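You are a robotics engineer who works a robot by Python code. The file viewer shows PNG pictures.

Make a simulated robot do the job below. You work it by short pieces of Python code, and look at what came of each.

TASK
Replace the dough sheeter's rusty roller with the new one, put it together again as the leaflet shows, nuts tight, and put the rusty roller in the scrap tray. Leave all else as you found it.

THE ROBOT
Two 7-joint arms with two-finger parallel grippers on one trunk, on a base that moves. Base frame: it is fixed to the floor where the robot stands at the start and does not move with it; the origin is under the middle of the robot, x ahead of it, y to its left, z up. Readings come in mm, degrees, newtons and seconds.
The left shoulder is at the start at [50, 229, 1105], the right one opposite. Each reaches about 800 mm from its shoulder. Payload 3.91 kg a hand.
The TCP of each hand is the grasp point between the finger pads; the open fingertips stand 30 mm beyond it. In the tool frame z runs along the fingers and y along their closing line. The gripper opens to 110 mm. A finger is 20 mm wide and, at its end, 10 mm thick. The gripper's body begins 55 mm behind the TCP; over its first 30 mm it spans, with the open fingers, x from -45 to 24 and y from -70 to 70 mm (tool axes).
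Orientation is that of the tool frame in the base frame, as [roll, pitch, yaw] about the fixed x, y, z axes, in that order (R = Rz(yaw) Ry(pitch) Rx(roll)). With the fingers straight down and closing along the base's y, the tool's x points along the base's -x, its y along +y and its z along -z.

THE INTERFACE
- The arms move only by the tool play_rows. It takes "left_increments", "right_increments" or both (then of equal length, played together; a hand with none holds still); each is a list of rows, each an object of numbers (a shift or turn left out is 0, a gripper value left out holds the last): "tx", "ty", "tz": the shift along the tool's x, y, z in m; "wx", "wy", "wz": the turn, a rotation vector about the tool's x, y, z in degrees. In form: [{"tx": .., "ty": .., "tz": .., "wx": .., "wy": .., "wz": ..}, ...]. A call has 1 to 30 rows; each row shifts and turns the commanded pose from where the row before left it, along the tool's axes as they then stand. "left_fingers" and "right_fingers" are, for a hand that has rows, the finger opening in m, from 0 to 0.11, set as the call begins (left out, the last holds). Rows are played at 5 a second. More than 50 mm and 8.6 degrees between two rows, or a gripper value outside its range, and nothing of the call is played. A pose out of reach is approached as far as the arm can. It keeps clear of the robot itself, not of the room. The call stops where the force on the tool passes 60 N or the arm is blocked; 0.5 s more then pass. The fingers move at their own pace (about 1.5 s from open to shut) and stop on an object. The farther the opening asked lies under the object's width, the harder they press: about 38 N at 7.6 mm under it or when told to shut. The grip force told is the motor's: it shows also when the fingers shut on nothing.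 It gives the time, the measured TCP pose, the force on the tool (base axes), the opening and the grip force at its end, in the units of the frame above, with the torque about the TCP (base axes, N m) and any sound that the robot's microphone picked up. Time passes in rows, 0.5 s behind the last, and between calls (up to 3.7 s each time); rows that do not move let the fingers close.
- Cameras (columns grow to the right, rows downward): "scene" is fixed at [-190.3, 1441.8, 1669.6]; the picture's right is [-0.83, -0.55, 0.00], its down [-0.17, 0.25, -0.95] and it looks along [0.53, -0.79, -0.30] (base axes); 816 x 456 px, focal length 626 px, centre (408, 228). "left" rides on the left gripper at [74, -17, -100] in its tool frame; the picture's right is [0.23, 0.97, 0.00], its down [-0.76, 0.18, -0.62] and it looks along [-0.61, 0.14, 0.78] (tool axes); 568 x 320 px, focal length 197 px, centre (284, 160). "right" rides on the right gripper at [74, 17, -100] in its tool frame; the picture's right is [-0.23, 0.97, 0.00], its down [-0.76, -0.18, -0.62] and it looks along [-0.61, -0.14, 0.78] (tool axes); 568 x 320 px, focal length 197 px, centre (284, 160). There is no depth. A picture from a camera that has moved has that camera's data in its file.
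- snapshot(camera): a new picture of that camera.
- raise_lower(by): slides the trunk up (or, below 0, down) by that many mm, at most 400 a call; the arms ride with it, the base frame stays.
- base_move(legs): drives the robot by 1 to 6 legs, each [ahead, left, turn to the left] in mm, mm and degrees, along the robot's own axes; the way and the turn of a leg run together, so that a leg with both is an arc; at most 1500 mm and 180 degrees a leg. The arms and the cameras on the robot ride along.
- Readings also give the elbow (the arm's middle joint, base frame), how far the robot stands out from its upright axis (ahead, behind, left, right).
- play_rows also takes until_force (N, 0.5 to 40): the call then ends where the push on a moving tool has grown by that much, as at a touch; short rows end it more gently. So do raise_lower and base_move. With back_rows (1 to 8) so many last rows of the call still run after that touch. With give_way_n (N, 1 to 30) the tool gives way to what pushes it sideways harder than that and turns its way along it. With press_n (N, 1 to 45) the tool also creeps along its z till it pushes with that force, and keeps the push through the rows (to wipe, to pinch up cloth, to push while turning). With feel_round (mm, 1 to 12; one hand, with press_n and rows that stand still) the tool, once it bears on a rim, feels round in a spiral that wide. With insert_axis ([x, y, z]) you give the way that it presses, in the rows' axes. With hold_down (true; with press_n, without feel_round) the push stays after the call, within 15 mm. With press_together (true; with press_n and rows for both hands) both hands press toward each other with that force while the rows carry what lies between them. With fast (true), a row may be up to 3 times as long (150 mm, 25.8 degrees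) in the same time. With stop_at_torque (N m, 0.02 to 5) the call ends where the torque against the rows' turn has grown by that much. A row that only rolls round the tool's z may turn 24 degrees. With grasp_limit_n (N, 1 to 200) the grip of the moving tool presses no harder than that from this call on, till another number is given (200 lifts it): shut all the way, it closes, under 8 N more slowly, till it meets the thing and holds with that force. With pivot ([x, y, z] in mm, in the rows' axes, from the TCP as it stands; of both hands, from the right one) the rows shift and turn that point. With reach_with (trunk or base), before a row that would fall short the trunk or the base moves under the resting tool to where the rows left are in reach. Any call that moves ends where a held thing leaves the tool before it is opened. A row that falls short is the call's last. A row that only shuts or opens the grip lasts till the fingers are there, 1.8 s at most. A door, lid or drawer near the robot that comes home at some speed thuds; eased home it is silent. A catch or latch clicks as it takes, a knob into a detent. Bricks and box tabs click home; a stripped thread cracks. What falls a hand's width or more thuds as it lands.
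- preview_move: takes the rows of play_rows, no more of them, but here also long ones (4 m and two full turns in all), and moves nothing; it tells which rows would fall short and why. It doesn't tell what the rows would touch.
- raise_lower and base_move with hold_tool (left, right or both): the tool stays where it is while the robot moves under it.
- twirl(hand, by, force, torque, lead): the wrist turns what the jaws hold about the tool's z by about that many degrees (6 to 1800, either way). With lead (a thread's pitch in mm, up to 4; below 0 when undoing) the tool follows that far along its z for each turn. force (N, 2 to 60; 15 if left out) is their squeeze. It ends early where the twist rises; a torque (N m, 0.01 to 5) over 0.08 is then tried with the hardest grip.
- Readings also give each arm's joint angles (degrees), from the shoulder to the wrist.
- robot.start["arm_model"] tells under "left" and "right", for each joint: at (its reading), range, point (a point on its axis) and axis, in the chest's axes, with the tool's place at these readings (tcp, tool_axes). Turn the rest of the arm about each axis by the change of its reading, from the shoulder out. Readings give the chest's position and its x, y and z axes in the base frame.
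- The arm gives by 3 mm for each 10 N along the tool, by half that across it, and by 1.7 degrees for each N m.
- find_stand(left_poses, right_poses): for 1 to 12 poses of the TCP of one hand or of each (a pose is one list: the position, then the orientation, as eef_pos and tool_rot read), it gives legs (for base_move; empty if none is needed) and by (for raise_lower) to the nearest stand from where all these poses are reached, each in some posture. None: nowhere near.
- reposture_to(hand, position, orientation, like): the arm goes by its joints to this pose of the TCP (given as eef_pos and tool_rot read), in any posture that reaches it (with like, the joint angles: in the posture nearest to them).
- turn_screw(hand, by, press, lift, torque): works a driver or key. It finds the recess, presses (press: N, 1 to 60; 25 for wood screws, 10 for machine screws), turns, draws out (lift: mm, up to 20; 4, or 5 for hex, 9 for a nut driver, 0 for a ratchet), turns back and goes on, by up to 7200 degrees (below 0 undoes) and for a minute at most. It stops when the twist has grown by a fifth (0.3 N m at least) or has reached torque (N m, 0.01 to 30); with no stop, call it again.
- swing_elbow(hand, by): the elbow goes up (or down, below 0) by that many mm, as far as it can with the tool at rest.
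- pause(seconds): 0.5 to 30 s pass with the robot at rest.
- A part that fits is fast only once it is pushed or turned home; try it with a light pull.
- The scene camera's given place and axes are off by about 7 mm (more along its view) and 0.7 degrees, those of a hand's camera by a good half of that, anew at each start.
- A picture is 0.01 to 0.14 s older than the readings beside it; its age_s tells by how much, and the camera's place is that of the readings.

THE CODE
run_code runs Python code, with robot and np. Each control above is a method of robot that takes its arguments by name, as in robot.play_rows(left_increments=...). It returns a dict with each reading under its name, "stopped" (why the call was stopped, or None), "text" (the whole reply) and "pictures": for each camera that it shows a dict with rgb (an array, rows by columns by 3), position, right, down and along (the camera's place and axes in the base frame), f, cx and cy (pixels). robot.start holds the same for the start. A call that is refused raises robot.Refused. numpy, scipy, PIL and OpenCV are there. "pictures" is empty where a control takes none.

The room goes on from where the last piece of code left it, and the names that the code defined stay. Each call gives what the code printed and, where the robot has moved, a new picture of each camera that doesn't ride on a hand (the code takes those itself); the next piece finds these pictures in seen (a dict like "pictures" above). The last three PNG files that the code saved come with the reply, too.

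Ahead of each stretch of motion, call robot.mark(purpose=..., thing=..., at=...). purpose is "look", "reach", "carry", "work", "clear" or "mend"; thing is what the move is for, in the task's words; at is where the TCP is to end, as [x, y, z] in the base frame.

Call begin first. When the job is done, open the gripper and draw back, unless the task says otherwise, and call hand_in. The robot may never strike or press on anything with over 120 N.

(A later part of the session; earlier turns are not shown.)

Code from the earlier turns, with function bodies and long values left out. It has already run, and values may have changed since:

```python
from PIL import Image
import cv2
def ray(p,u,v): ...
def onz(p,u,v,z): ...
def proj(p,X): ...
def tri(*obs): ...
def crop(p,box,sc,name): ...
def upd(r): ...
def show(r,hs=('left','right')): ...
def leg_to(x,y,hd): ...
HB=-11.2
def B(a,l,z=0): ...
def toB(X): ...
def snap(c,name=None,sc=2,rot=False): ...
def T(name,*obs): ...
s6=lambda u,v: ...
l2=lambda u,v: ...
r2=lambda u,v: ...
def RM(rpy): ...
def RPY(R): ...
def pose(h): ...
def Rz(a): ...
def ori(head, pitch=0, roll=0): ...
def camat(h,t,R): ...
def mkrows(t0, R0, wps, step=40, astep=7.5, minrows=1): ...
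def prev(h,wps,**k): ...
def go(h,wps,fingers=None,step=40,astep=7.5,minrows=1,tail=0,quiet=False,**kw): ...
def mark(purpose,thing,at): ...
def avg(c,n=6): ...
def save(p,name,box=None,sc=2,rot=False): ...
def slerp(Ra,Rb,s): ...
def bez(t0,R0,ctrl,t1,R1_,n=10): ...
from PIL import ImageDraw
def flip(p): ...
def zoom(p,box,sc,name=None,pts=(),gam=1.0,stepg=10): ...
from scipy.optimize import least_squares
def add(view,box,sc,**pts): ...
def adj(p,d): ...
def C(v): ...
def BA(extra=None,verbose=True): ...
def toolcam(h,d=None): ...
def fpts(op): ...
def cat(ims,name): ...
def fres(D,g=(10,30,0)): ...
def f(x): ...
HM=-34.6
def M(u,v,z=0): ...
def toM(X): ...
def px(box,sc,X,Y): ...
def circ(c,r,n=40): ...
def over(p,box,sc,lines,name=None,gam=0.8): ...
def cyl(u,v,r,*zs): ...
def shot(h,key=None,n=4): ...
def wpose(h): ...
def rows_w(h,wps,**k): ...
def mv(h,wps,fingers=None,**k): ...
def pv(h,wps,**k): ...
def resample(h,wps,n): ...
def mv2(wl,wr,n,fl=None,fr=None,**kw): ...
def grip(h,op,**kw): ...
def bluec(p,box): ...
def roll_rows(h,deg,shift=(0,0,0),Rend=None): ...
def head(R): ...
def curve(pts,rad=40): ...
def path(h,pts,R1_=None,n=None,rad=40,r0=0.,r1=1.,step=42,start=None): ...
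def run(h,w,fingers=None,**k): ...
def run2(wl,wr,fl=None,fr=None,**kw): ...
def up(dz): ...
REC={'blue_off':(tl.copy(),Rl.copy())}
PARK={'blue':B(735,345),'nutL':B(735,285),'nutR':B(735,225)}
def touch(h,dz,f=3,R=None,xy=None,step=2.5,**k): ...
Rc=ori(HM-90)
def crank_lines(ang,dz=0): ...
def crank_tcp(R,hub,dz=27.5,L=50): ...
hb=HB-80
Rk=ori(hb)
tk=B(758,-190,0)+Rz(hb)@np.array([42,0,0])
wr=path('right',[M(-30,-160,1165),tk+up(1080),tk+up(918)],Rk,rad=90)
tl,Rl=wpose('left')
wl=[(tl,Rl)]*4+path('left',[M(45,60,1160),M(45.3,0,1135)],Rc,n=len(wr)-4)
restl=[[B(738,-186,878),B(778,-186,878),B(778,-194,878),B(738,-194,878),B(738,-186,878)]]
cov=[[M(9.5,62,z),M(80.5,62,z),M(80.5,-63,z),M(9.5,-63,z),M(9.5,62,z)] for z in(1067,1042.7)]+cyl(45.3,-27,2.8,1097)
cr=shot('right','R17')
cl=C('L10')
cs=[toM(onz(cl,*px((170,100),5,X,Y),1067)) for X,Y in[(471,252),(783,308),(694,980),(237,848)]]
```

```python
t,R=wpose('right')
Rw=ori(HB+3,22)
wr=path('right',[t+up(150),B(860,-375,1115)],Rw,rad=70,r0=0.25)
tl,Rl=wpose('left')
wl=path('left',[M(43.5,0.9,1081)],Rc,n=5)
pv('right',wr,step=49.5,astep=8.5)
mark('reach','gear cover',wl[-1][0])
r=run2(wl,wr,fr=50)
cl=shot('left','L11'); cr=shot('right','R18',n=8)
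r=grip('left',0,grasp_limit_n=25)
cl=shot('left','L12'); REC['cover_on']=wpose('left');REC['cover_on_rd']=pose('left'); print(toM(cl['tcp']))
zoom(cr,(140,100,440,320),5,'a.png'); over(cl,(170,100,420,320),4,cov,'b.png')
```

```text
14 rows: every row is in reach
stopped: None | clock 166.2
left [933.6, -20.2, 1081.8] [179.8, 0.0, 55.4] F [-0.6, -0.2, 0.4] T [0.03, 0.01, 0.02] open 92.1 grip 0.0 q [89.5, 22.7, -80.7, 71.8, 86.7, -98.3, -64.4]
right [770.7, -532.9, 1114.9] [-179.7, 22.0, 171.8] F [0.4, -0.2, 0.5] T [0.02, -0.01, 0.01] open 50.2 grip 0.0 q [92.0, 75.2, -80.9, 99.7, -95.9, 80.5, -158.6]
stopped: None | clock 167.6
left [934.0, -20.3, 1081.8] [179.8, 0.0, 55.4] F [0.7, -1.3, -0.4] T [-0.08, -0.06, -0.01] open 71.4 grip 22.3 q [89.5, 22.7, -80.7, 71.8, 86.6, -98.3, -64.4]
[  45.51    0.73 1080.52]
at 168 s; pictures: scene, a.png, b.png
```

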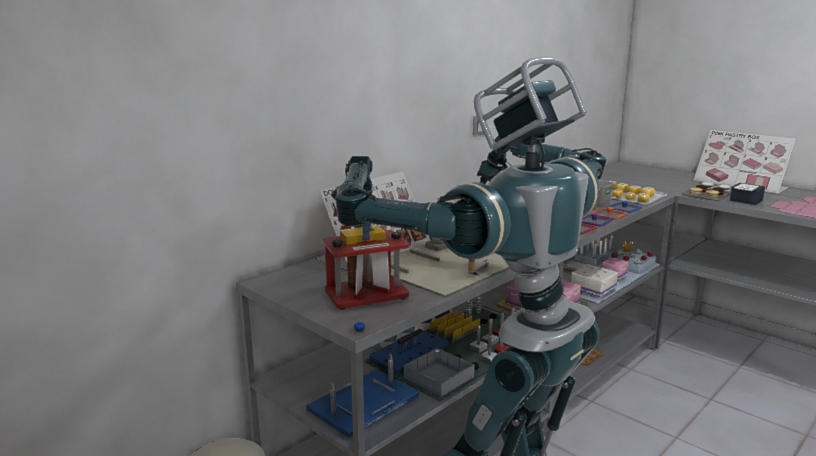

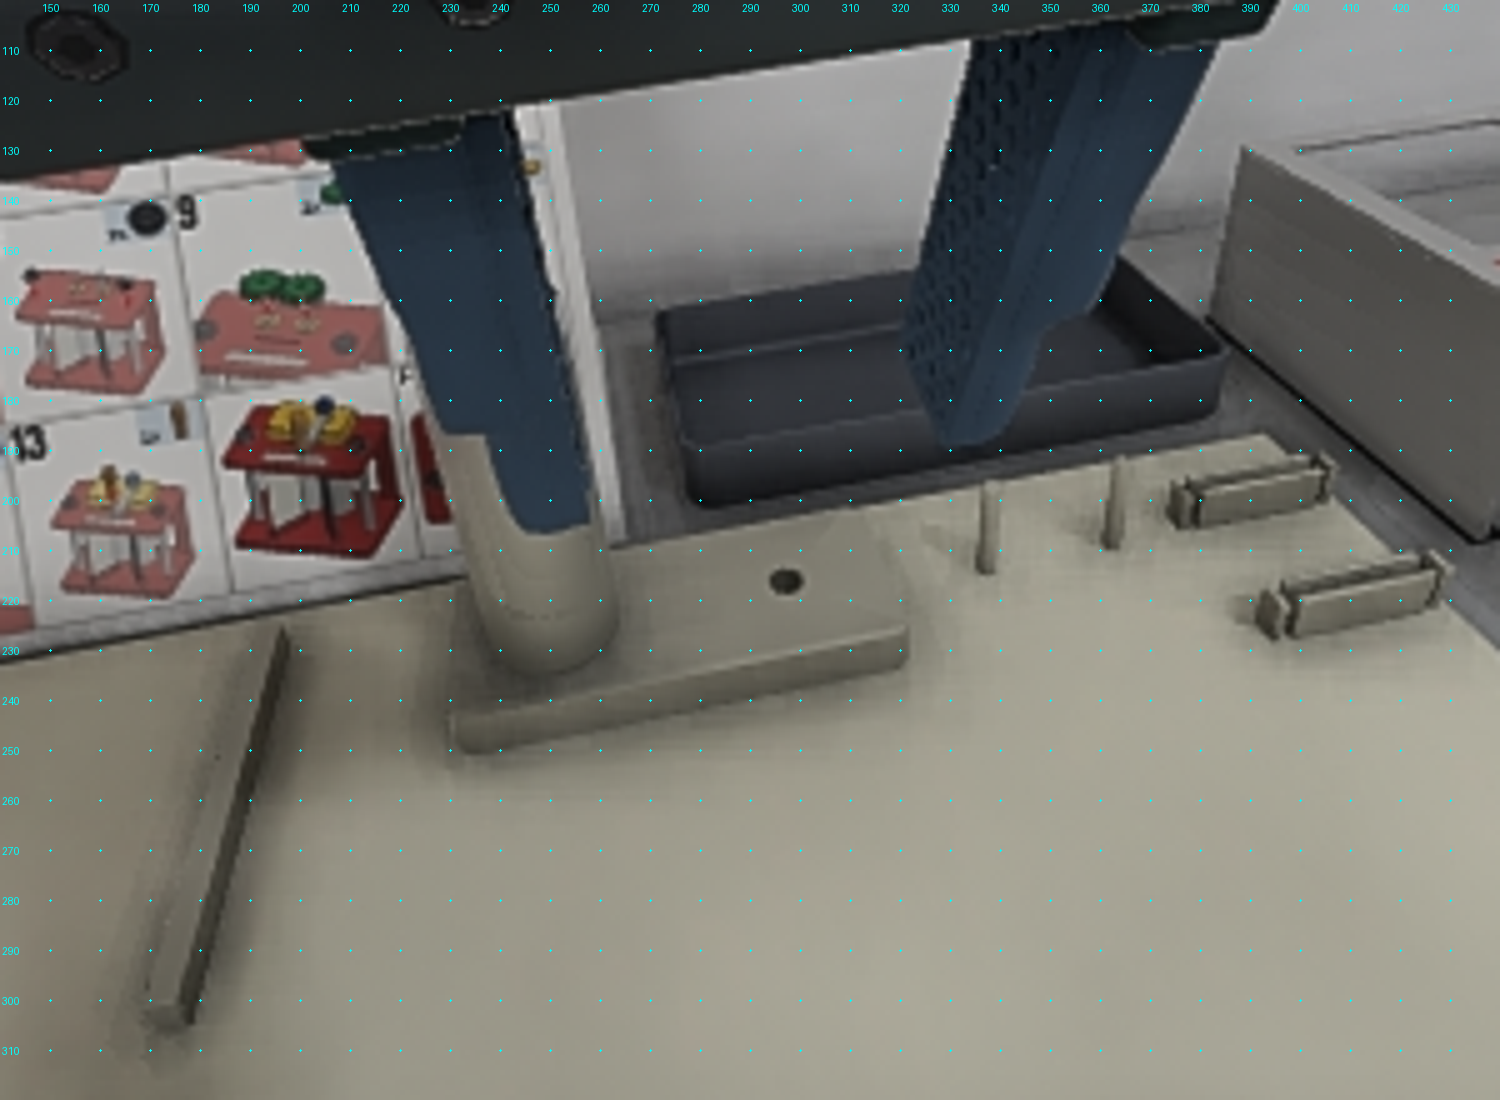

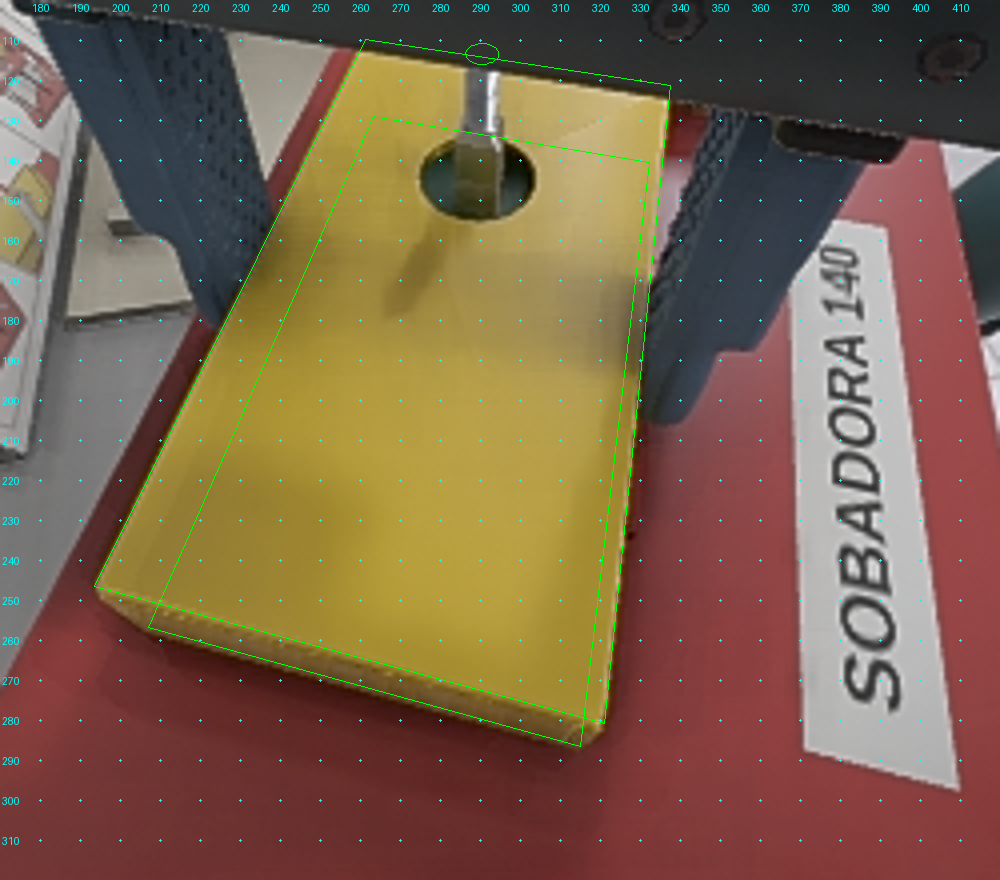

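```python
t,R=wpose('left')
PARK['cover']=B(848,-70)
mark('carry','gear cover',PARK['cover']+up(904))
r=mv('left',[(t+up(30),R)],step=5,until_force=8)
assert not r['stopped']
Rp=ori(HB-90)
wl=path('left',[t+up(90),M(60,-200,1165),PARK['cover']+up(1100),PARK['cover']+up(918)],Rp,rad=60,r0=0.15)
for w in wl: print(toM(w[0]).round(),end=' ')
pv('left',wl,step=49.5,astep=8.5)
```

```text
stopped: None | clock 169.2
left [934.5, -20.3, 1110.5] [179.9, -0.1, 55.4] F [0.2, -0.1, -0.2] T [-0.04, -0.01, -0.01] open 71.4 grip 22.2 q [92.1, 22.1, -79.2, 70.9, 87.9, -101.5, -64.4]
  err [ 0.5  0.  -1.3] [0.14 0.03 0.  ]
[  46.    1. 1132.] [  47.  -18. 1164.] [  50.  -58. 1169.] [  53.  -99. 1168.] [  56. -140. 1167.] [  59. -180. 1161.] [  63. -214. 1140.] [  67. -232. 1103.] [  68. -239. 1063.] [  68. -239. 1022.] [  68. -239.  981.] [  68. -239.  941.] [  68. -239.  918.] 13 rows: every row is in reach
at 169 s; pictures: scene
```

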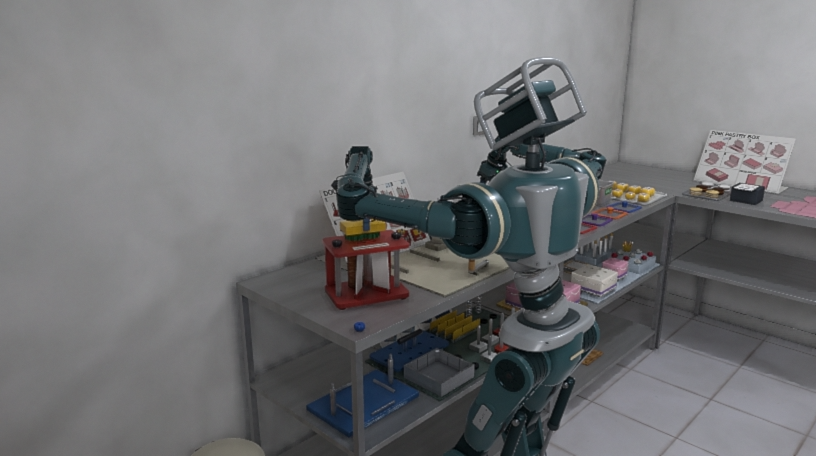

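```python
PARK['cover']=B(848,-80)
wl=path('left',[t+up(95),M(60,-215,1170),PARK['cover']+up(1100),PARK['cover']+up(916)],Rp,rad=45,r0=0.15)
r=run('left',wl); print(r['left_elbow'])
cl=shot('left'); print(toB(cl['tcp']))
assert not r['stopped']
r=touch('left',22,3)
cl=shot('left','L13'); print(toB(cl['tcp'])); REC['cover_park']=wpose('left');REC['cover_park_rd']=pose('left')
zoom(cl,(120,100,450,320),3,'b.png')
```

```text
stopped: None | clock 172.5
left [814.6, -240.6, 918.2] [-179.9, 0.4, 78.8] F [-0.1, -0.6, -0.8] T [-0.03, -0.01, -0.02] open 71.4 grip 22.3 q [77.1, -12.3, -94.2, 52.3, 81.0, -81.0, -24.1]
  err [0.14 0.2  0.92] [-0.37  0.18 -0.  ]
[728.7, 44.3, 1157.1]
[847.08 -78.62 917.57]
stopped: stopped in row 7 (left hand): the force on the tool changed by as much as was asked; the commanded pose now lies on the row's line, as far along as the tool got | clock 174.4
left [813.6, -241.5, 906.2] [180.0, 0.2, 78.8] F [-0.3, 0.2, -0.4] T [0.0, -0.04, 0.01] open 71.4 grip 22.6 q [75.9, -13.0, -94.6, 50.9, 80.2, -80.2, -24.6]
  err [-1.  -0.9 10. ] [ 0.18 -0.14  0.  ]
[845.89 -79.58 907.38]
at 174 s; pictures: scene, b.png
```

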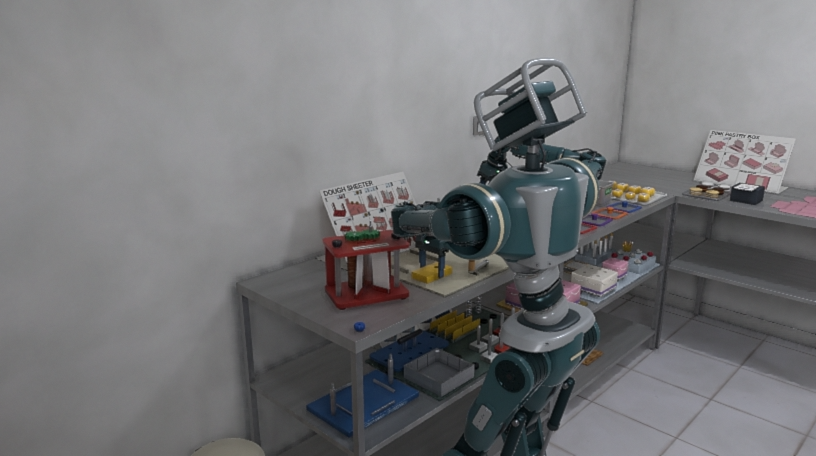

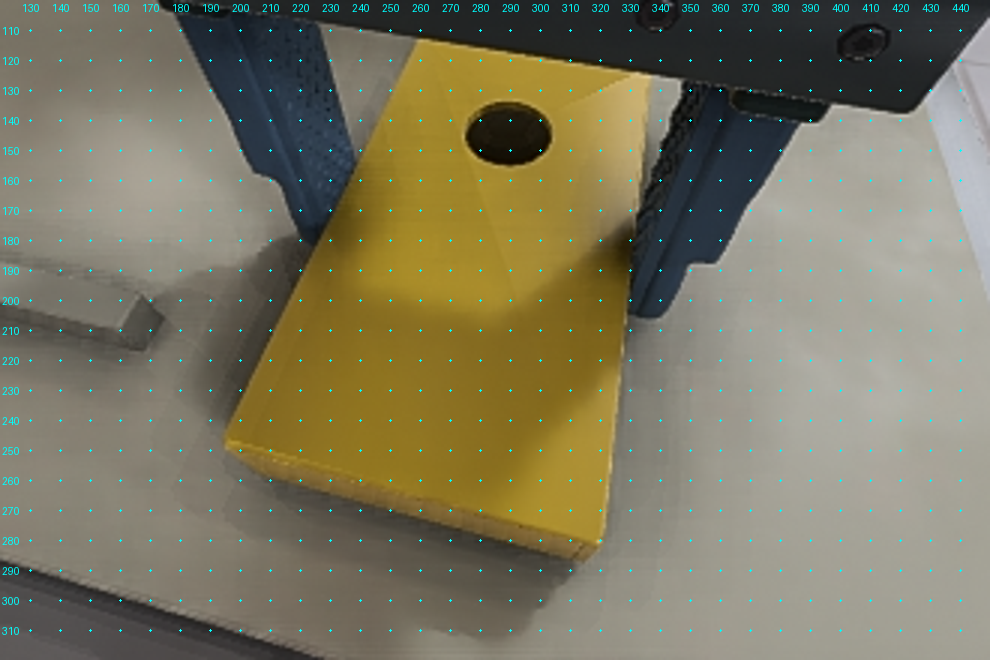

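```python
mark('clear','gear cover',wpose('left')[0]+up(100))
r=grip('left',88); shot('left','L13b')
t,R=wpose('left')
wl=path('left',[t+up(255),M(45,-100,1160),M(45.3,-20,1140)],Rc,rad=50,r0=0.2)
mark('reach','right gear',wl[-1][0])
r=run('left',wl); print(r['left_elbow'])
cl=shot('left','L14',n=10); print(toM(cl['tcp']))
over(cl,(200,130,380,300),7,cyl(45.3,-27,2.8,1097),'a.png')
```

```text
stopped: None | clock 175.2
left [813.5, -241.5, 906.1] [180.0, 0.2, 78.8] F [0.6, -0.7, -0.4] T [-0.01, 0.0, -0.03] open 88.3 grip 0.1 q [75.9, -13.0, -94.6, 50.8, 80.1, -80.2, -24.6]
stopped: None | clock 178.3
left [925.6, -37.4, 1138.5] [-179.5, 0.2, 55.3] F [0.3, 0.2, 0.0] T [0.04, -0.02, -0.03] open 88.3 grip 0.2 q [95.6, 19.2, -79.1, 68.8, 90.7, -104.0, -63.0]
  err [ 2.56  1.26 -0.29] [ 0.12  0.53 -0.1 ]
[770.3, 210.5, 1257.0]
[  46.39  -19.31 1140.19]
at 178 s; pictures: scene, a.png
```

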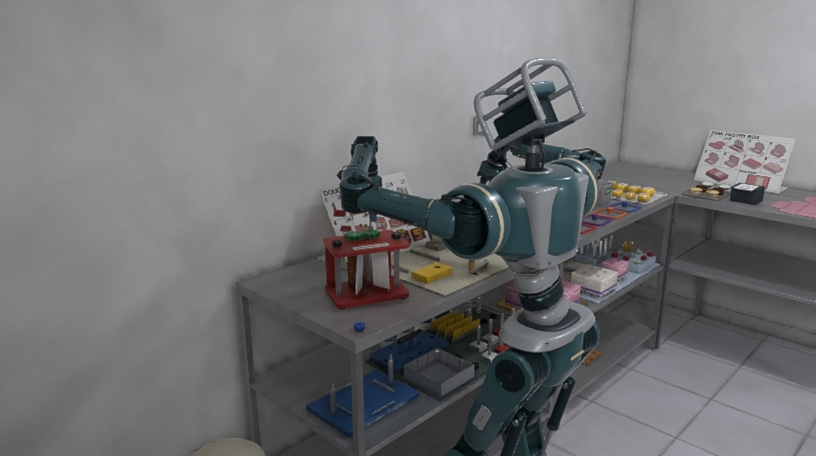

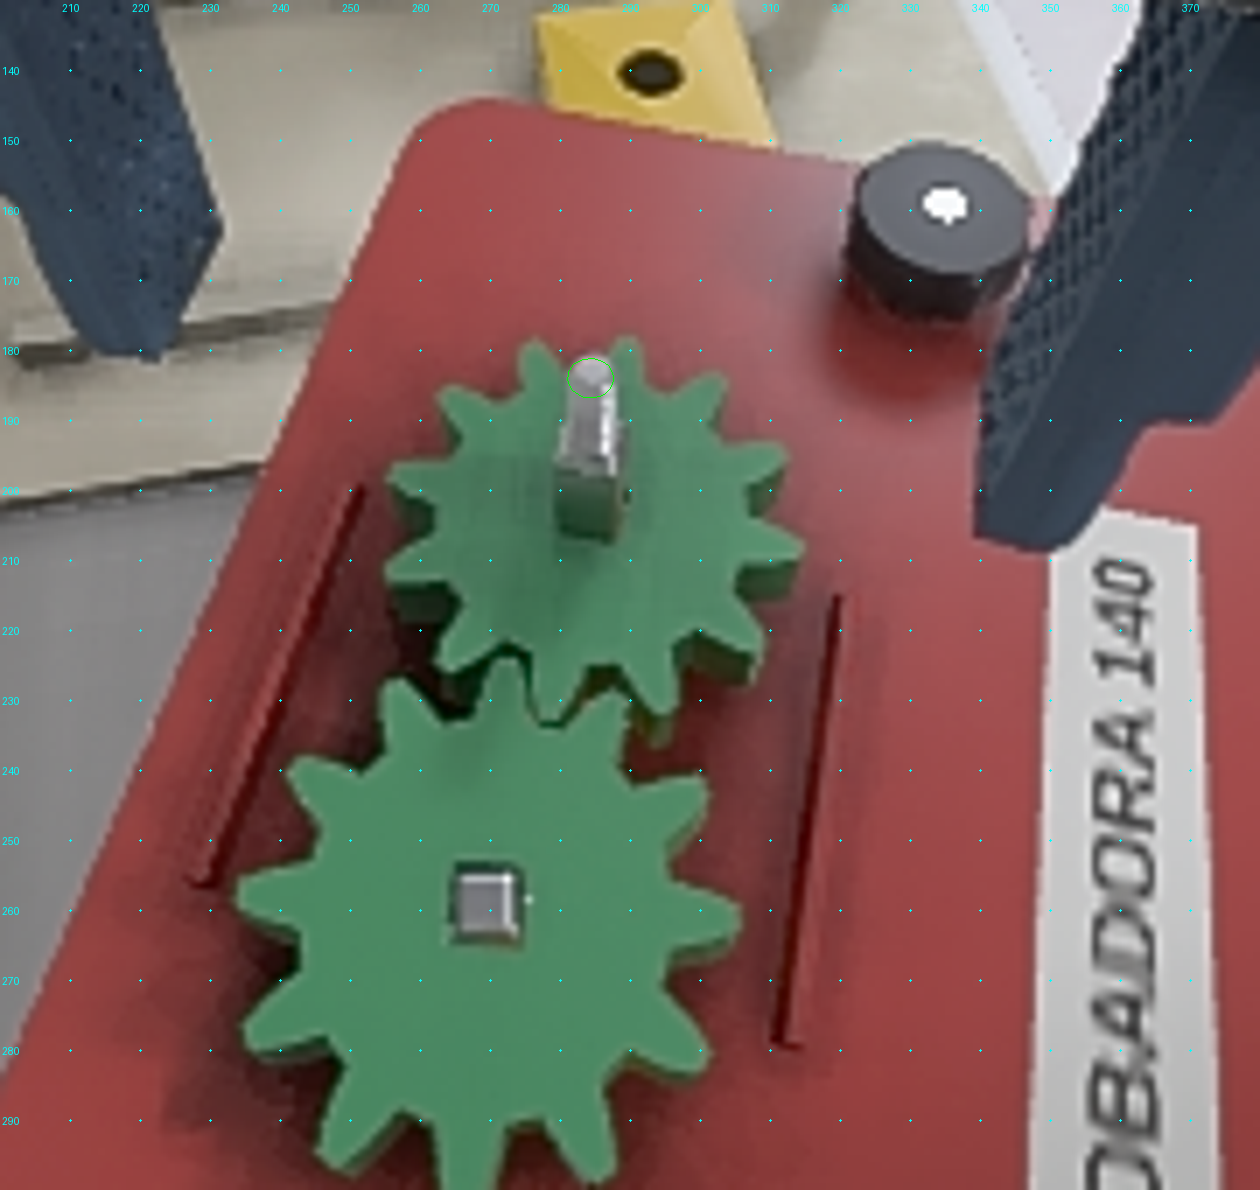

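```python
def ortho(p,z,cu,cv,wu,wv,sc=10,frame=None,gam=0.8,lines=(),name=None,grid=10):
    # picture as seen from above: up = +u, left = +v
    F=frame or M
    us=cu+wu-(np.arange(2*wu*sc)+.5)/sc; vs=cv+wv-(np.arange(2*wv*sc)+.5)/sc
    o=F(0,0,z); eu=F(1,0,z)-o; ev=F(0,1,z)-o
    X=o+us[:,None,None]*eu+vs[None,:,None]*ev
    q=proj(p,X.reshape(-1,3)).reshape(len(us),len(vs),2).astype(np.float32)-.5
    a=cv2.remap(p['rgb'],q[...,0],q[...,1],cv2.INTER_CUBIC)
    im=Image.fromarray((255*(a/255.)**gam).astype(np.uint8)); d=ImageDraw.Draw(im)
    f=lambda u,v:((cv+wv-v)*sc,(cu+wu-u)*sc)
    for u in range(int(np.ceil((cu-wu)/grid))*grid,int(cu+wu)+1,grid):
        d.text((2,f(u,0)[1]-5),str(u),fill=(0,255,255))
        for v in range(int(np.ceil((cv-wv)/grid))*grid,int(cv+wv)+1,grid):
            x,y=f(u,v); d.point([(x,y),(x+1,y),(x-1,y),(x,y+1),(x,y-1)],fill=(0,255,255))
    for v in range(int(np.ceil((cv-wv)/grid))*grid,int(cv+wv)+1,grid): d.text((f(0,v)[0]-8,2),str(v),fill=(0,255,255))
    for ln in lines: d.line([f(*x[:2]) for x in ln],fill=(255,255,0))
    if name: im.save(name)
    return im
tipsR=[(535,341),(629,337),(722,375),(787,451),(805,550),(763,645),(665,715),(552,722),(440,668),(384,575),(386,470),(441,388)]
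tipsL=[(507,657),(620,690),(706,784),(742,918),(706,1065),(605,1178),(330,1172),(244,1037),(236,895),(291,764),(390,680)]
def fitc(pts):
    p=np.array(pts)[:,:2]; s=least_squares(lambda x:np.linalg.norm(p-x[:2],axis=1)-x[2],np.r_[p.mean(0),20]); c=s.x[:2]
    a=np.arctan2(*(p-c).T[::-1]); return s.x.round(2),round(np.degrees(np.angle(np.exp(12j*a).sum()))/12,1),s.fun.std().round(2)
for z in(1055,1058,1061):
    print(z,[fitc([toM(onz(cl,*px((200,130),7,*q),z)) for q in tp]) for tp in(tipsR,tipsL)])
print(toM(onz(cl,*px((200,130),7,591,371),1097)),toM(onz(cl,*px((200,130),7,945,204),1061.3)))
ortho(cl,1058,45,0,42,65,sc=11,name='a.png')
```

```text
1055 [(array([ 45.44, -29.86,  31.41]), np.float64(1.8), np.float64(0.16)), (array([45.95, 24.89, 31.42]), np.float64(10.8), np.float64(0.16))]
1058 [(array([ 45.14, -28.42,  30.91]), np.float64(1.8), np.float64(0.15)), (array([45.64, 25.45, 30.92]), np.float64(10.8), np.float64(0.15))]
1061 [(array([ 44.84, -26.98,  30.41]), np.float64(1.8), np.float64(0.15)), (array([45.33, 26.02, 30.41]), np.float64(10.8), np.float64(0.15))]
[  45.49  -27.98 1097.  ] [  -0.48  -95.59 1061.3 ]
at 178 s; pictures: a.png
```

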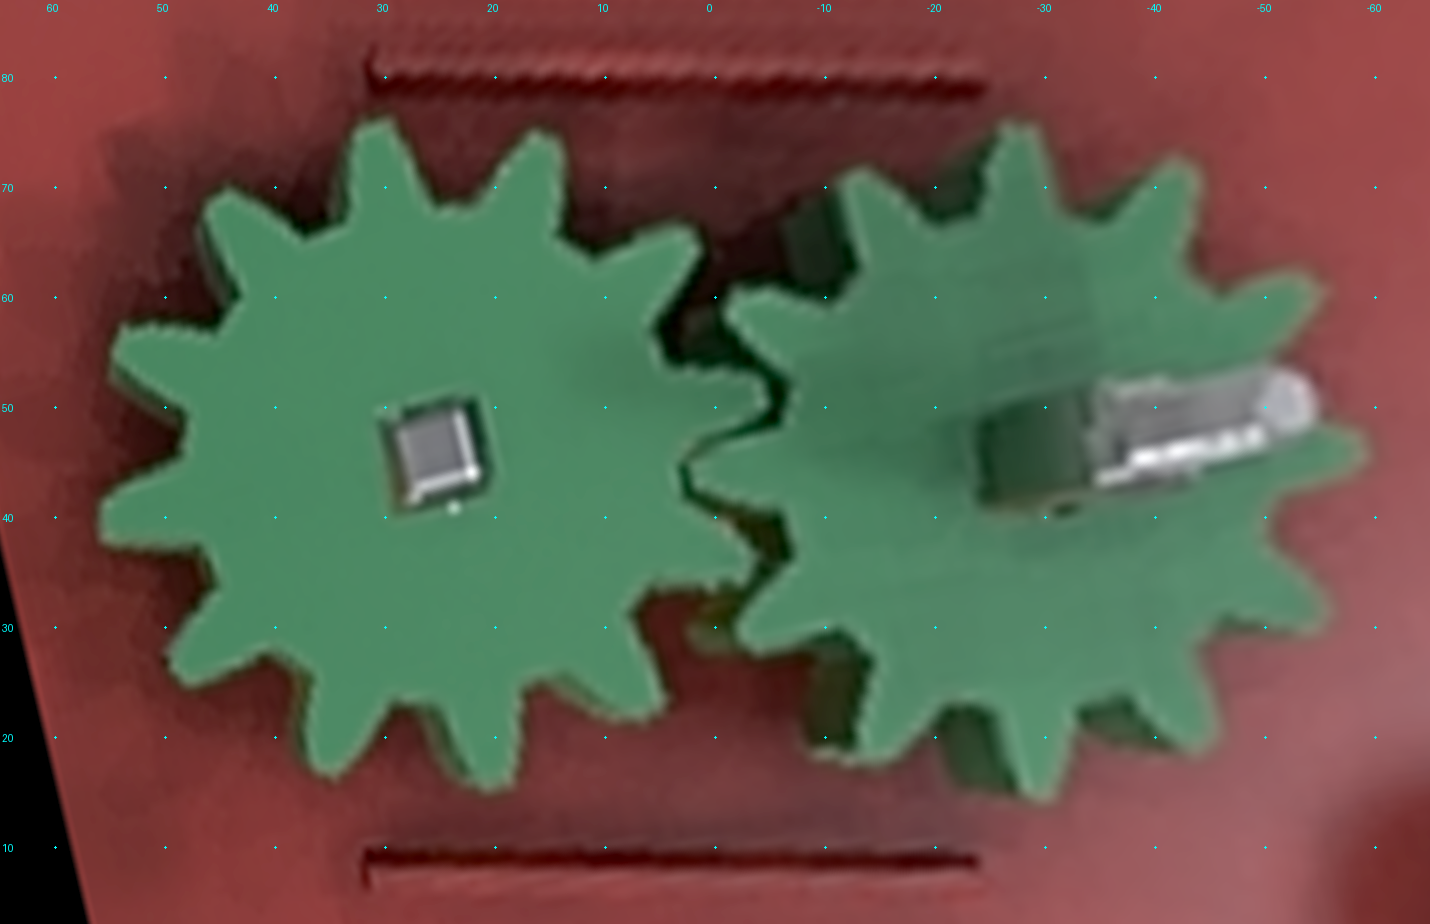

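```python
Rg=ori(HM+16.8-90)
tg=M(45.2,-28.1,1078.7)
mark('reach','right gear',tg)
r=run('left',path('left',[tg+up(25),tg],Rg,n=5,r1=0.6,rad=10),fingers=74)
cl=shot('left','L15'); print(toM(cl['tcp']))
def totool(c,X): return c['R'].T@(np.array(X)-c['tcp'])
def TF(c): return lambda u,v,z=0: c['tcp']+c['R']@np.array([-u,v,z])
# view in tool frame: up = -x tool, left = +y tool, plane z tool
ortho(cl,20.5,0,0,45,55,sc=9,frame=TF(cl),name='a.png')
```

```text
stopped: None | clock 179.6
left [918.7, -44.6, 1077.6] [179.8, -0.2, 72.3] F [0.3, -0.2, 0.0] T [-0.03, 0.0, -0.01] open 73.9 grip 0.1 q [90.2, 20.2, -82.3, 73.4, 87.7, -97.5, -43.3]
  err [-0.93 -0.64  0.59] [ 0.13 -0.25  0.1 ]
[  44.43  -28.22 1077.85]
at 180 s; pictures: scene, a.png
```

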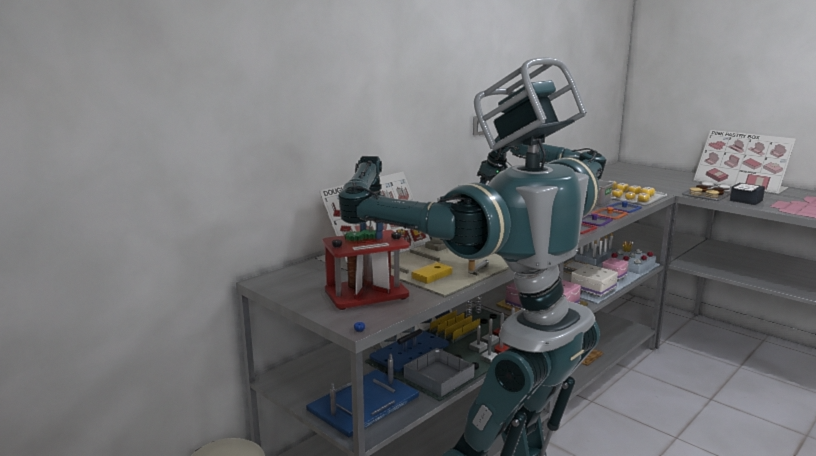

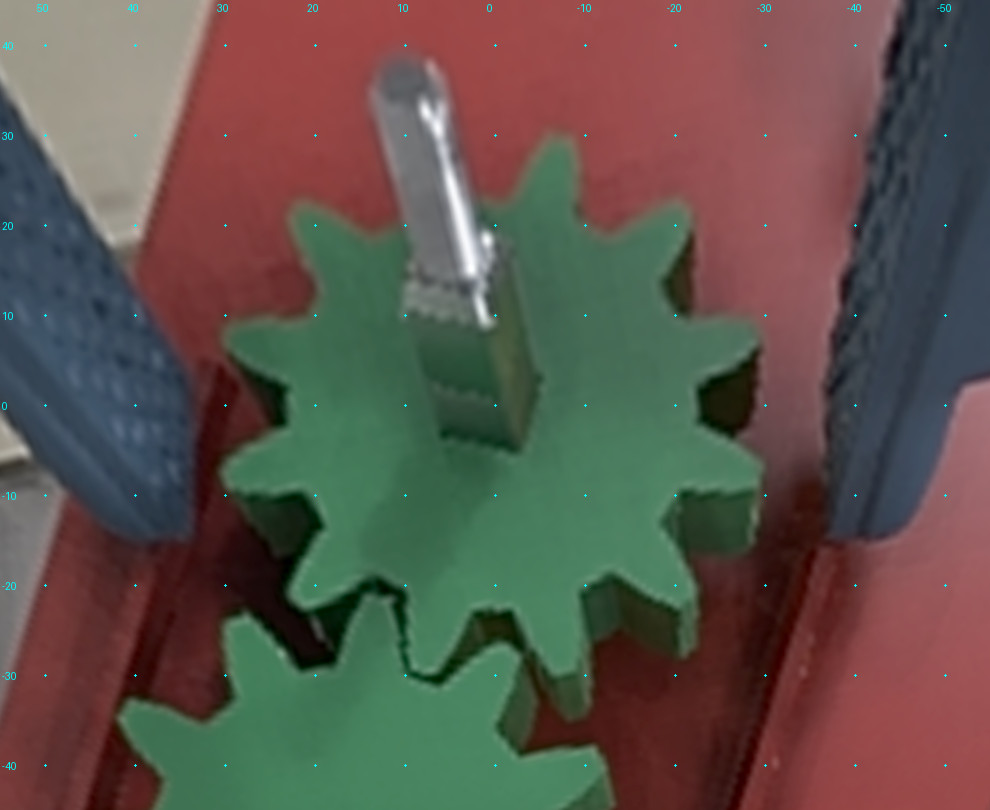

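```python
r=grip('left',0)
cl=shot('left','L16'); REC['gR_on']=wpose('left');REC['gR_on_rd']=pose('left')
t,R=wpose('left'); PARK['gR']=B(749,-48)
mark('carry','right gear',PARK['gR']+up(900))
r=mv('left',[(t+up(56),R)],step=5,until_force=8)
assert not r['stopped']
cl=shot('left','L17',n=8)
a=ortho(cl,20.5,0,0,45,55,sc=7,frame=TF(cl)); b=over(cl,(200,130,380,300),4,cyl(45.3,-27,2.8,1097)); cat([a,b],'a.png')
```

```text
stopped: None | clock 180.7
left [918.7, -44.5, 1077.6] [179.8, -0.2, 72.3] F [-0.1, 0.5, 1.0] T [-0.05, -0.03, -0.02] open 57.5 grip 21.9 q [90.2, 20.2, -82.3, 73.4, 87.7, -97.5, -43.3]
stopped: None | clock 183.5
left [919.2, -44.8, 1134.6] [179.8, -0.1, 72.3] F [-0.8, 0.1, -0.3] T [-0.01, 0.02, 0.0] open 57.5 grip 22.3 q [95.0, 18.9, -79.2, 70.6, 90.1, -103.2, -44.1]
  err [ 0.5 -0.3  1. ] [-0.1   0.03  0.  ]
at 184 s; pictures: scene, a.png
```

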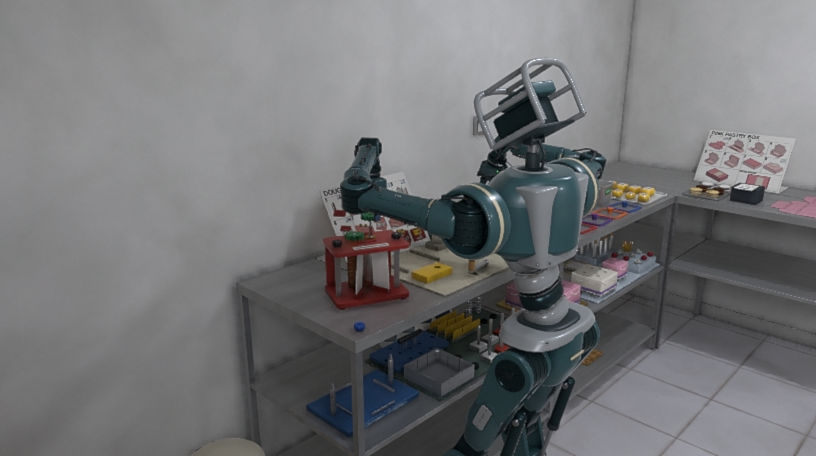

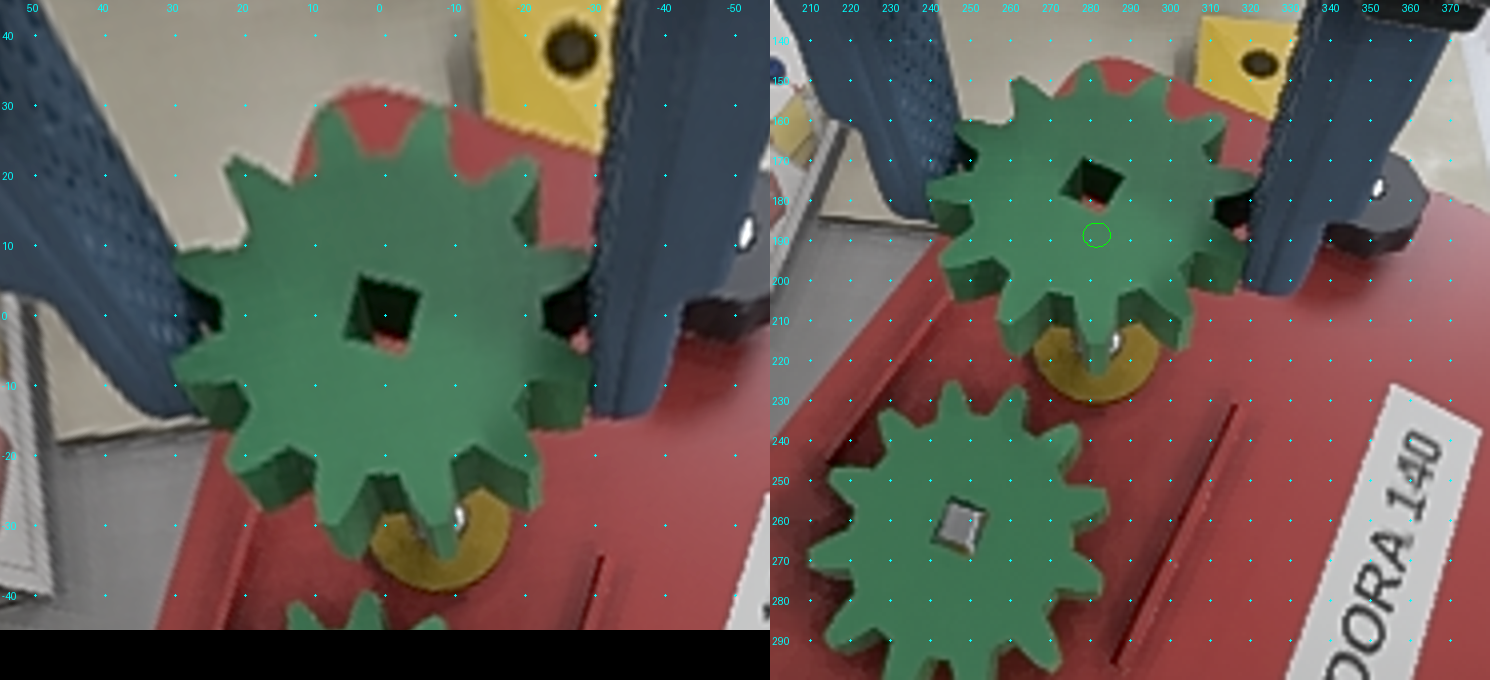

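```python
t,R=wpose('left'); Rp=ori(HB-90)
wl=path('left',[t+up(18),M(-20,-205,1150),PARK['gR']+up(1080),PARK['gR']+up(909)],Rp,rad=45)
r=run('left',wl); assert not r['stopped']
shot('left'); r=touch('left',18,3)
cl=shot('left','L18'); print(toB(cl['tcp'])); REC['gR_park']=wpose('left');REC['gR_park_rd']=pose('left')
assert r['stopped'] and cl['tcp'][2]<904
mark('clear','right gear',wpose('left')[0]+up(100))
r=grip('left',73); c2=shot('left','L18b')
t,R=wpose('left'); RgL=ori(HM-4.2-90)
wl=path('left',[t+up(250),M(20,-80,1150),M(45.3,27,1150),M(45.3,27,1115)],RgL,rad=45,r0=0.2)
mark('reach','left gear',wl[-1][0])
r=run('left',wl); print(r['left_elbow'])
cl=shot('left','L19',n=8); print(toM(cl['tcp']))
a=ortho(c2,20.5,0,0,45,55,sc=5,frame=TF(c2)); b=ortho(cl,1058.3,45,0,42,65,sc=8); cat([a,b],'a.png')
```

```text
stopped: None | clock 186.3
left [724.9, -191.4, 908.0] [179.8, 0.2, 78.7] F [-0.2, 0.2, -0.3] T [-0.02, 0.02, -0.01] open 57.5 grip 22.1 q [77.5, -0.9, -99.3, 85.0, 77.9, -79.9, -1.9]
  err [ 0.29 -0.58 -1.44] [-0.24 -0.16 -0.1 ]
stopped: stopped in row 6 (left hand): the force on the tool changed by as much as was asked; the commanded pose now lies on the row's line, as far along as the tool got | clock 188.1
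left [723.5, -189.7, 899.9] [179.8, 0.1, 78.7] F [-0.6, 0.8, 0.3] T [0.01, 0.0, -0.02] open 57.5 grip 21.8 q [76.6, -0.9, -99.9, 84.6, 77.1, -79.2, -2.0]
  err [-1.4  1.7  9.9] [ 0.1  -0.02 -0.  ]
[748.08 -47.96 899.2 ]
stopped: None | clock 188.6
left [723.5, -189.6, 899.9] [179.8, 0.1, 78.7] F [-0.5, 0.8, -0.2] T [0.03, 0.0, 0.01] open 72.8 grip 0.0 q [76.6, -0.9, -99.9, 84.6, 77.1, -79.2, -2.0]
stopped: None | clock 192.1
left [951.2, 1.3, 1113.8] [-179.9, 0.0, 51.3] F [-0.2, -1.4, 0.8] T [0.0, 0.01, 0.01] open 72.8 grip 0.1 q [95.1, 23.7, -83.5, 67.7, 91.0, -99.8, -73.0]
  err [ 1.62 -0.49 -1.91] [0.06 0.08 0.1 ]
[767.1, 233.9, 1255.5]
[  46.16   26.76 1115.27]
at 192 s; pictures: scene, a.png
```

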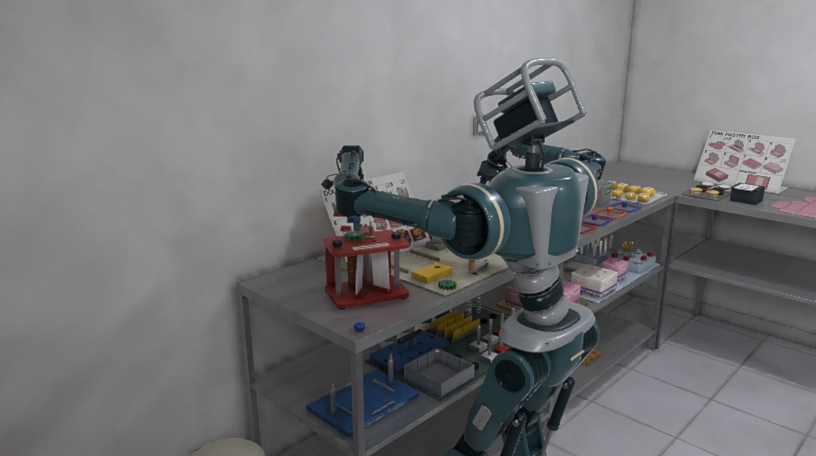

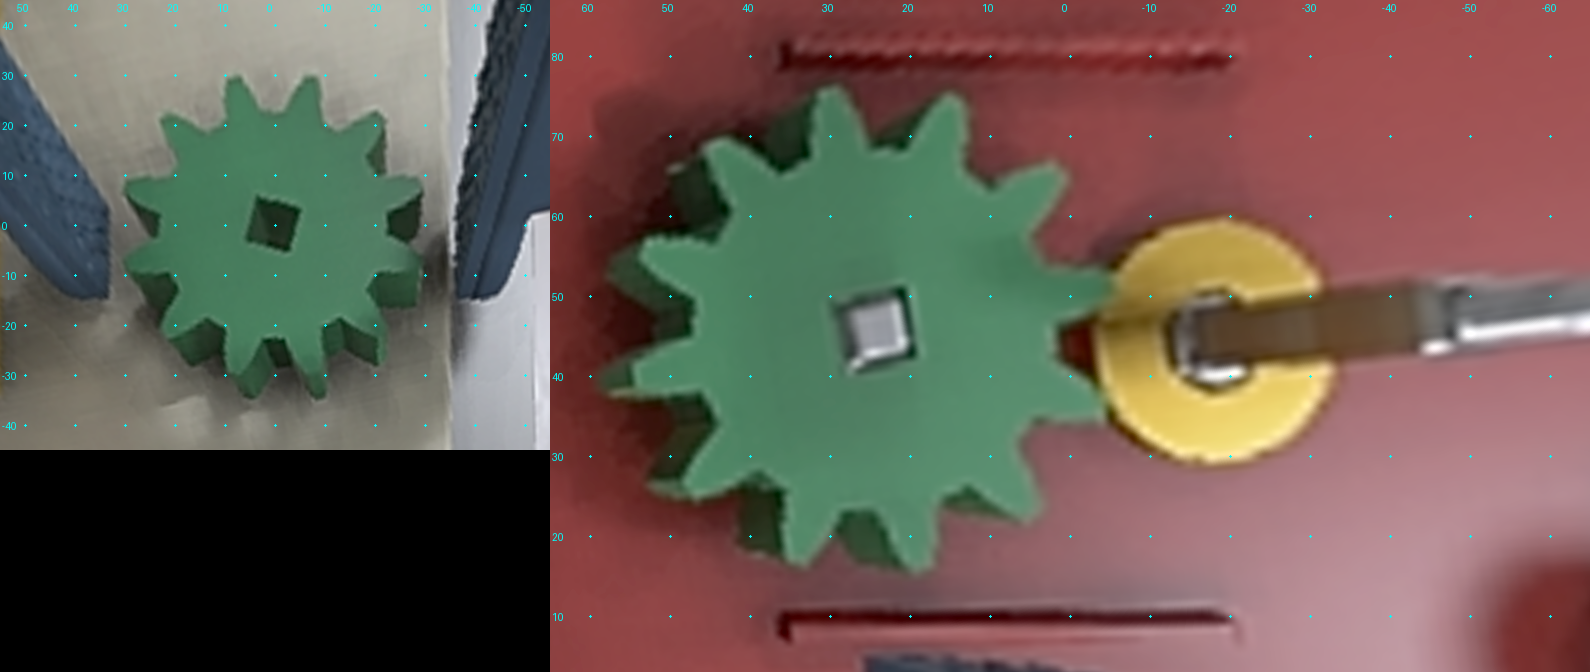

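```python
RgL=ori(HM-5-90); tg=M(45.9,25.8,1078.7)
r=run('left',path('left',[tg],RgL,n=3))
cl=shot('left','L20'); a=ortho(cl,18.2,0,0,45,55,sc=7,frame=TF(cl))
r=grip('left',0)
cl=shot('left','L21'); REC['gL_on']=wpose('left');REC['gL_on_rd']=pose('left')
t,R=wpose('left'); PARK['gL']=B(742,255)
mark('carry','left gear',PARK['gL']+up(895))
r=mv('left',[(t+up(25),R)],step=5,until_force=8)
assert not r['stopped']
cl=shot('left','L22'); b=ortho(cl,18.2,0,0,45,55,sc=7,frame=TF(cl)); cat([a,b],'a.png')
```

```text
stopped: None | clock 193.1
left [949.6, -1.4, 1078.5] [-179.9, -0.2, 50.7] F [-0.5, -0.8, 0.2] T [0.0, 0.01, 0.0] open 72.8 grip 0.0 q [93.3, 24.4, -86.6, 69.4, 90.9, -95.6, -72.8]
  err [-0.84 -2.06  1.27] [ 0.22 -0.05  0.3 ]
stopped: None | clock 194.1
left [949.4, -1.4, 1078.3] [-179.9, -0.1, 50.3] F [0.1, 0.0, 0.0] T [0.01, -0.02, -0.03] open 57.7 grip 21.9 q [93.2, 24.4, -86.6, 69.5, 90.9, -95.7, -73.1]
stopped: None | clock 195.5
left [950.6, -0.9, 1102.4] [180.0, -0.1, 50.3] F [0.4, -0.2, -0.9] T [0.01, 0.01, 0.01] open 57.7 grip 21.7 q [95.3, 24.0, -85.2, 68.4, 91.8, -98.3, -73.5]
  err [ 1.2  0.5 -0.9] [-0.06 -0.08 -0.  ]
at 196 s; pictures: scene, a.png
```

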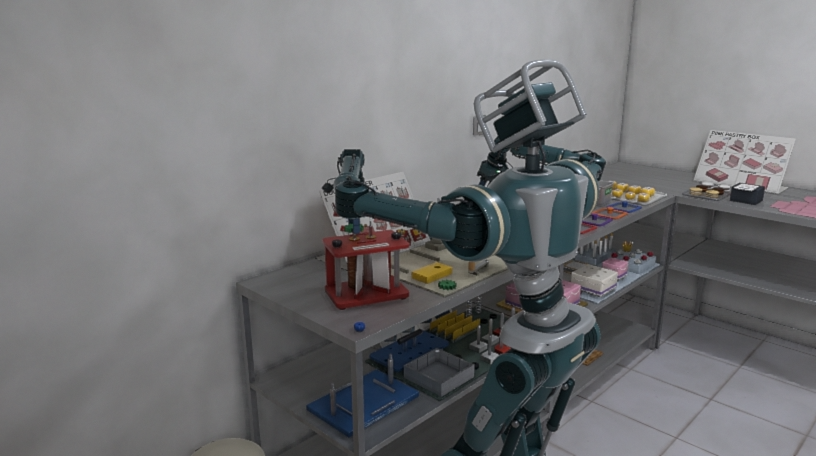

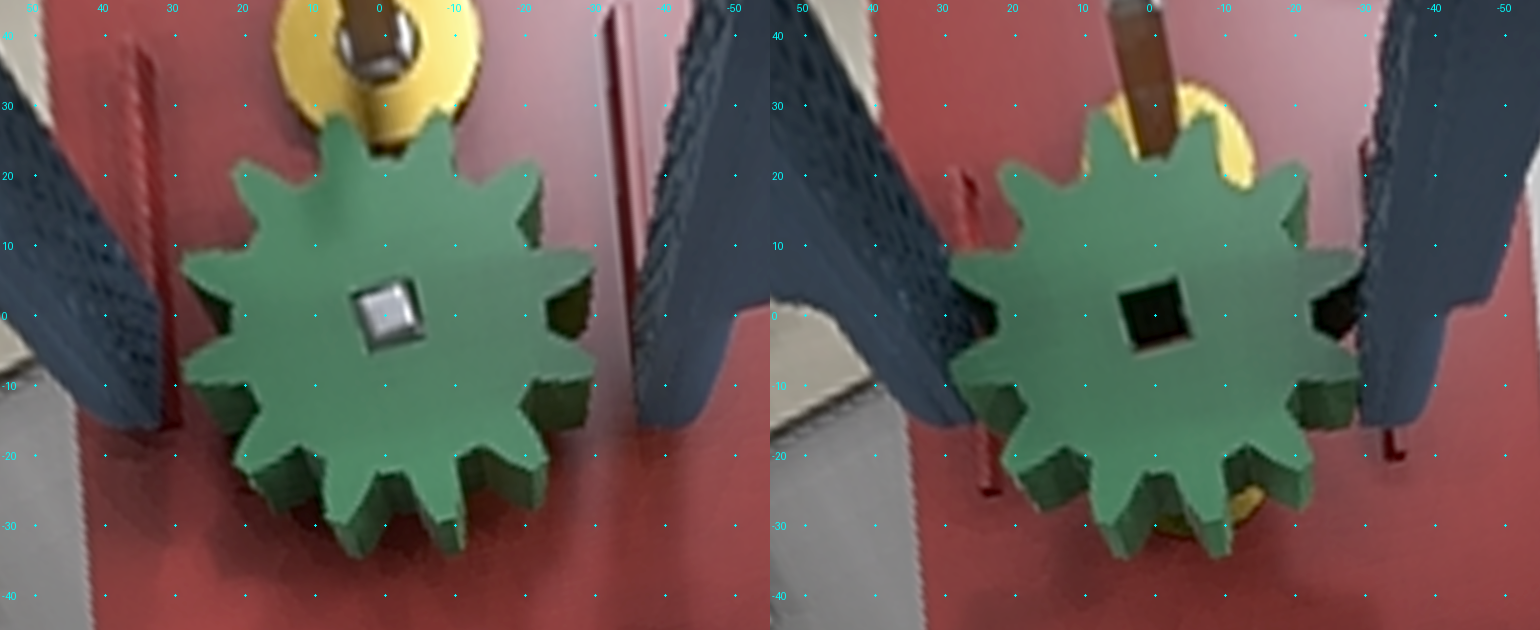

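```python
t,R=wpose('left'); Rp=ori(HM-90)
wl=path('left',[t+up(20),M(-135,20,1120),PARK['gL']+up(1050),PARK['gL']+up(904)],Rp,rad=40)
r=run('left',wl); assert not r['stopped']
shot('left'); r=touch('left',18,3)
cl=shot('left','L23'); print(toB(cl['tcp'])); REC['gL_park']=wpose('left');REC['gL_park_rd']=pose('left')
assert r['stopped'] and cl['tcp'][2]<899
mark('clear','left gear',wpose('left')[0]+up(100))
r=grip('left',72); c2=shot('left','L23b')
t,R=wpose('left'); Rn=ori(-92)
wl=path('left',[t+up(235),M(0,94.7,1135),M(0,94.7,1108)],Rn,rad=45,r0=0.2)
mark('reach','left black nut',wl[-1][0])
r=run('left',wl[:4]); r=run('left',wl[4:],fingers=46); print(r['left_elbow'])
cl=shot('left','L24',n=8); print(toM(cl['tcp']))
a=ortho(c2,18.2,0,0,45,55,sc=5,frame=TF(c2)); b=ortho(cl,1061.3,0,95,25,25,sc=14); cat([a,b],'a.png'); zoom(cl,(100,100,500,320),3,'b.png')
```

```text
stopped: None | clock 198.3
left [777.0, 104.6, 902.5] [-179.9, 0.1, 55.2] F [-0.2, 0.2, -1.0] T [-0.01, 0.0, 0.01] open 57.7 grip 22.0 q [73.0, 54.7, -95.7, 117.8, 72.1, -77.5, -47.9]
  err [-0.87 -1.11 -0.32] [-0.03  0.14 -0.2 ]
stopped: stopped in row 8 (left hand): the force on the tool changed by as much as was asked; the commanded pose now lies on the row's line, as far along as the tool got | clock 200.3
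left [775.6, 106.8, 891.6] [-179.8, 0.1, 55.2] F [-0.8, 0.4, 0.6] T [-0.04, 0.0, 0.01] open 57.7 grip 22.1 q [71.7, 54.1, -96.2, 116.8, 70.8, -76.4, -47.8]
  err [-1.4  2.2  7.1] [ 0.06  0.08 -0.  ]
[741.58 252.21 892.12]
stopped: None | clock 200.8
left [775.5, 106.8, 891.6] [-179.8, 0.1, 55.3] F [-0.5, 0.7, -1.0] T [-0.01, 0.02, -0.03] open 71.9 grip 0.1 q [71.7, 54.1, -96.2, 116.8, 70.8, -76.4, -47.8]
stopped: None | clock 202.1
left [775.4, 106.3, 1036.7] [180.0, -0.2, 62.1] F [0.4, -0.1, 0.2] T [0.04, 0.01, -0.01] open 71.9 grip 0.2 q [86.9, 57.2, -85.7, 123.6, 89.5, -92.4, -40.3]
  err [-0.1  -0.5  -0.43] [ 0.16 -0.27  0.11]
stopped: None | clock 203.9
left [951.8, 85.0, 1107.4] [-179.9, 0.4, 87.9] F [-0.1, 0.9, -0.3] T [0.01, 0.02, -0.02] open 46.1 grip 0.0 q [93.9, 36.6, -82.4, 75.6, 90.9, -100.2, -41.5]
  err [ 1.    1.06 -0.08] [-0.4   0.11 -0.1 ]
[748.9, 301.0, 1243.7]
[  -0.69   97.41 1108.15]
at 204 s; pictures: scene, a.png, b.png
```

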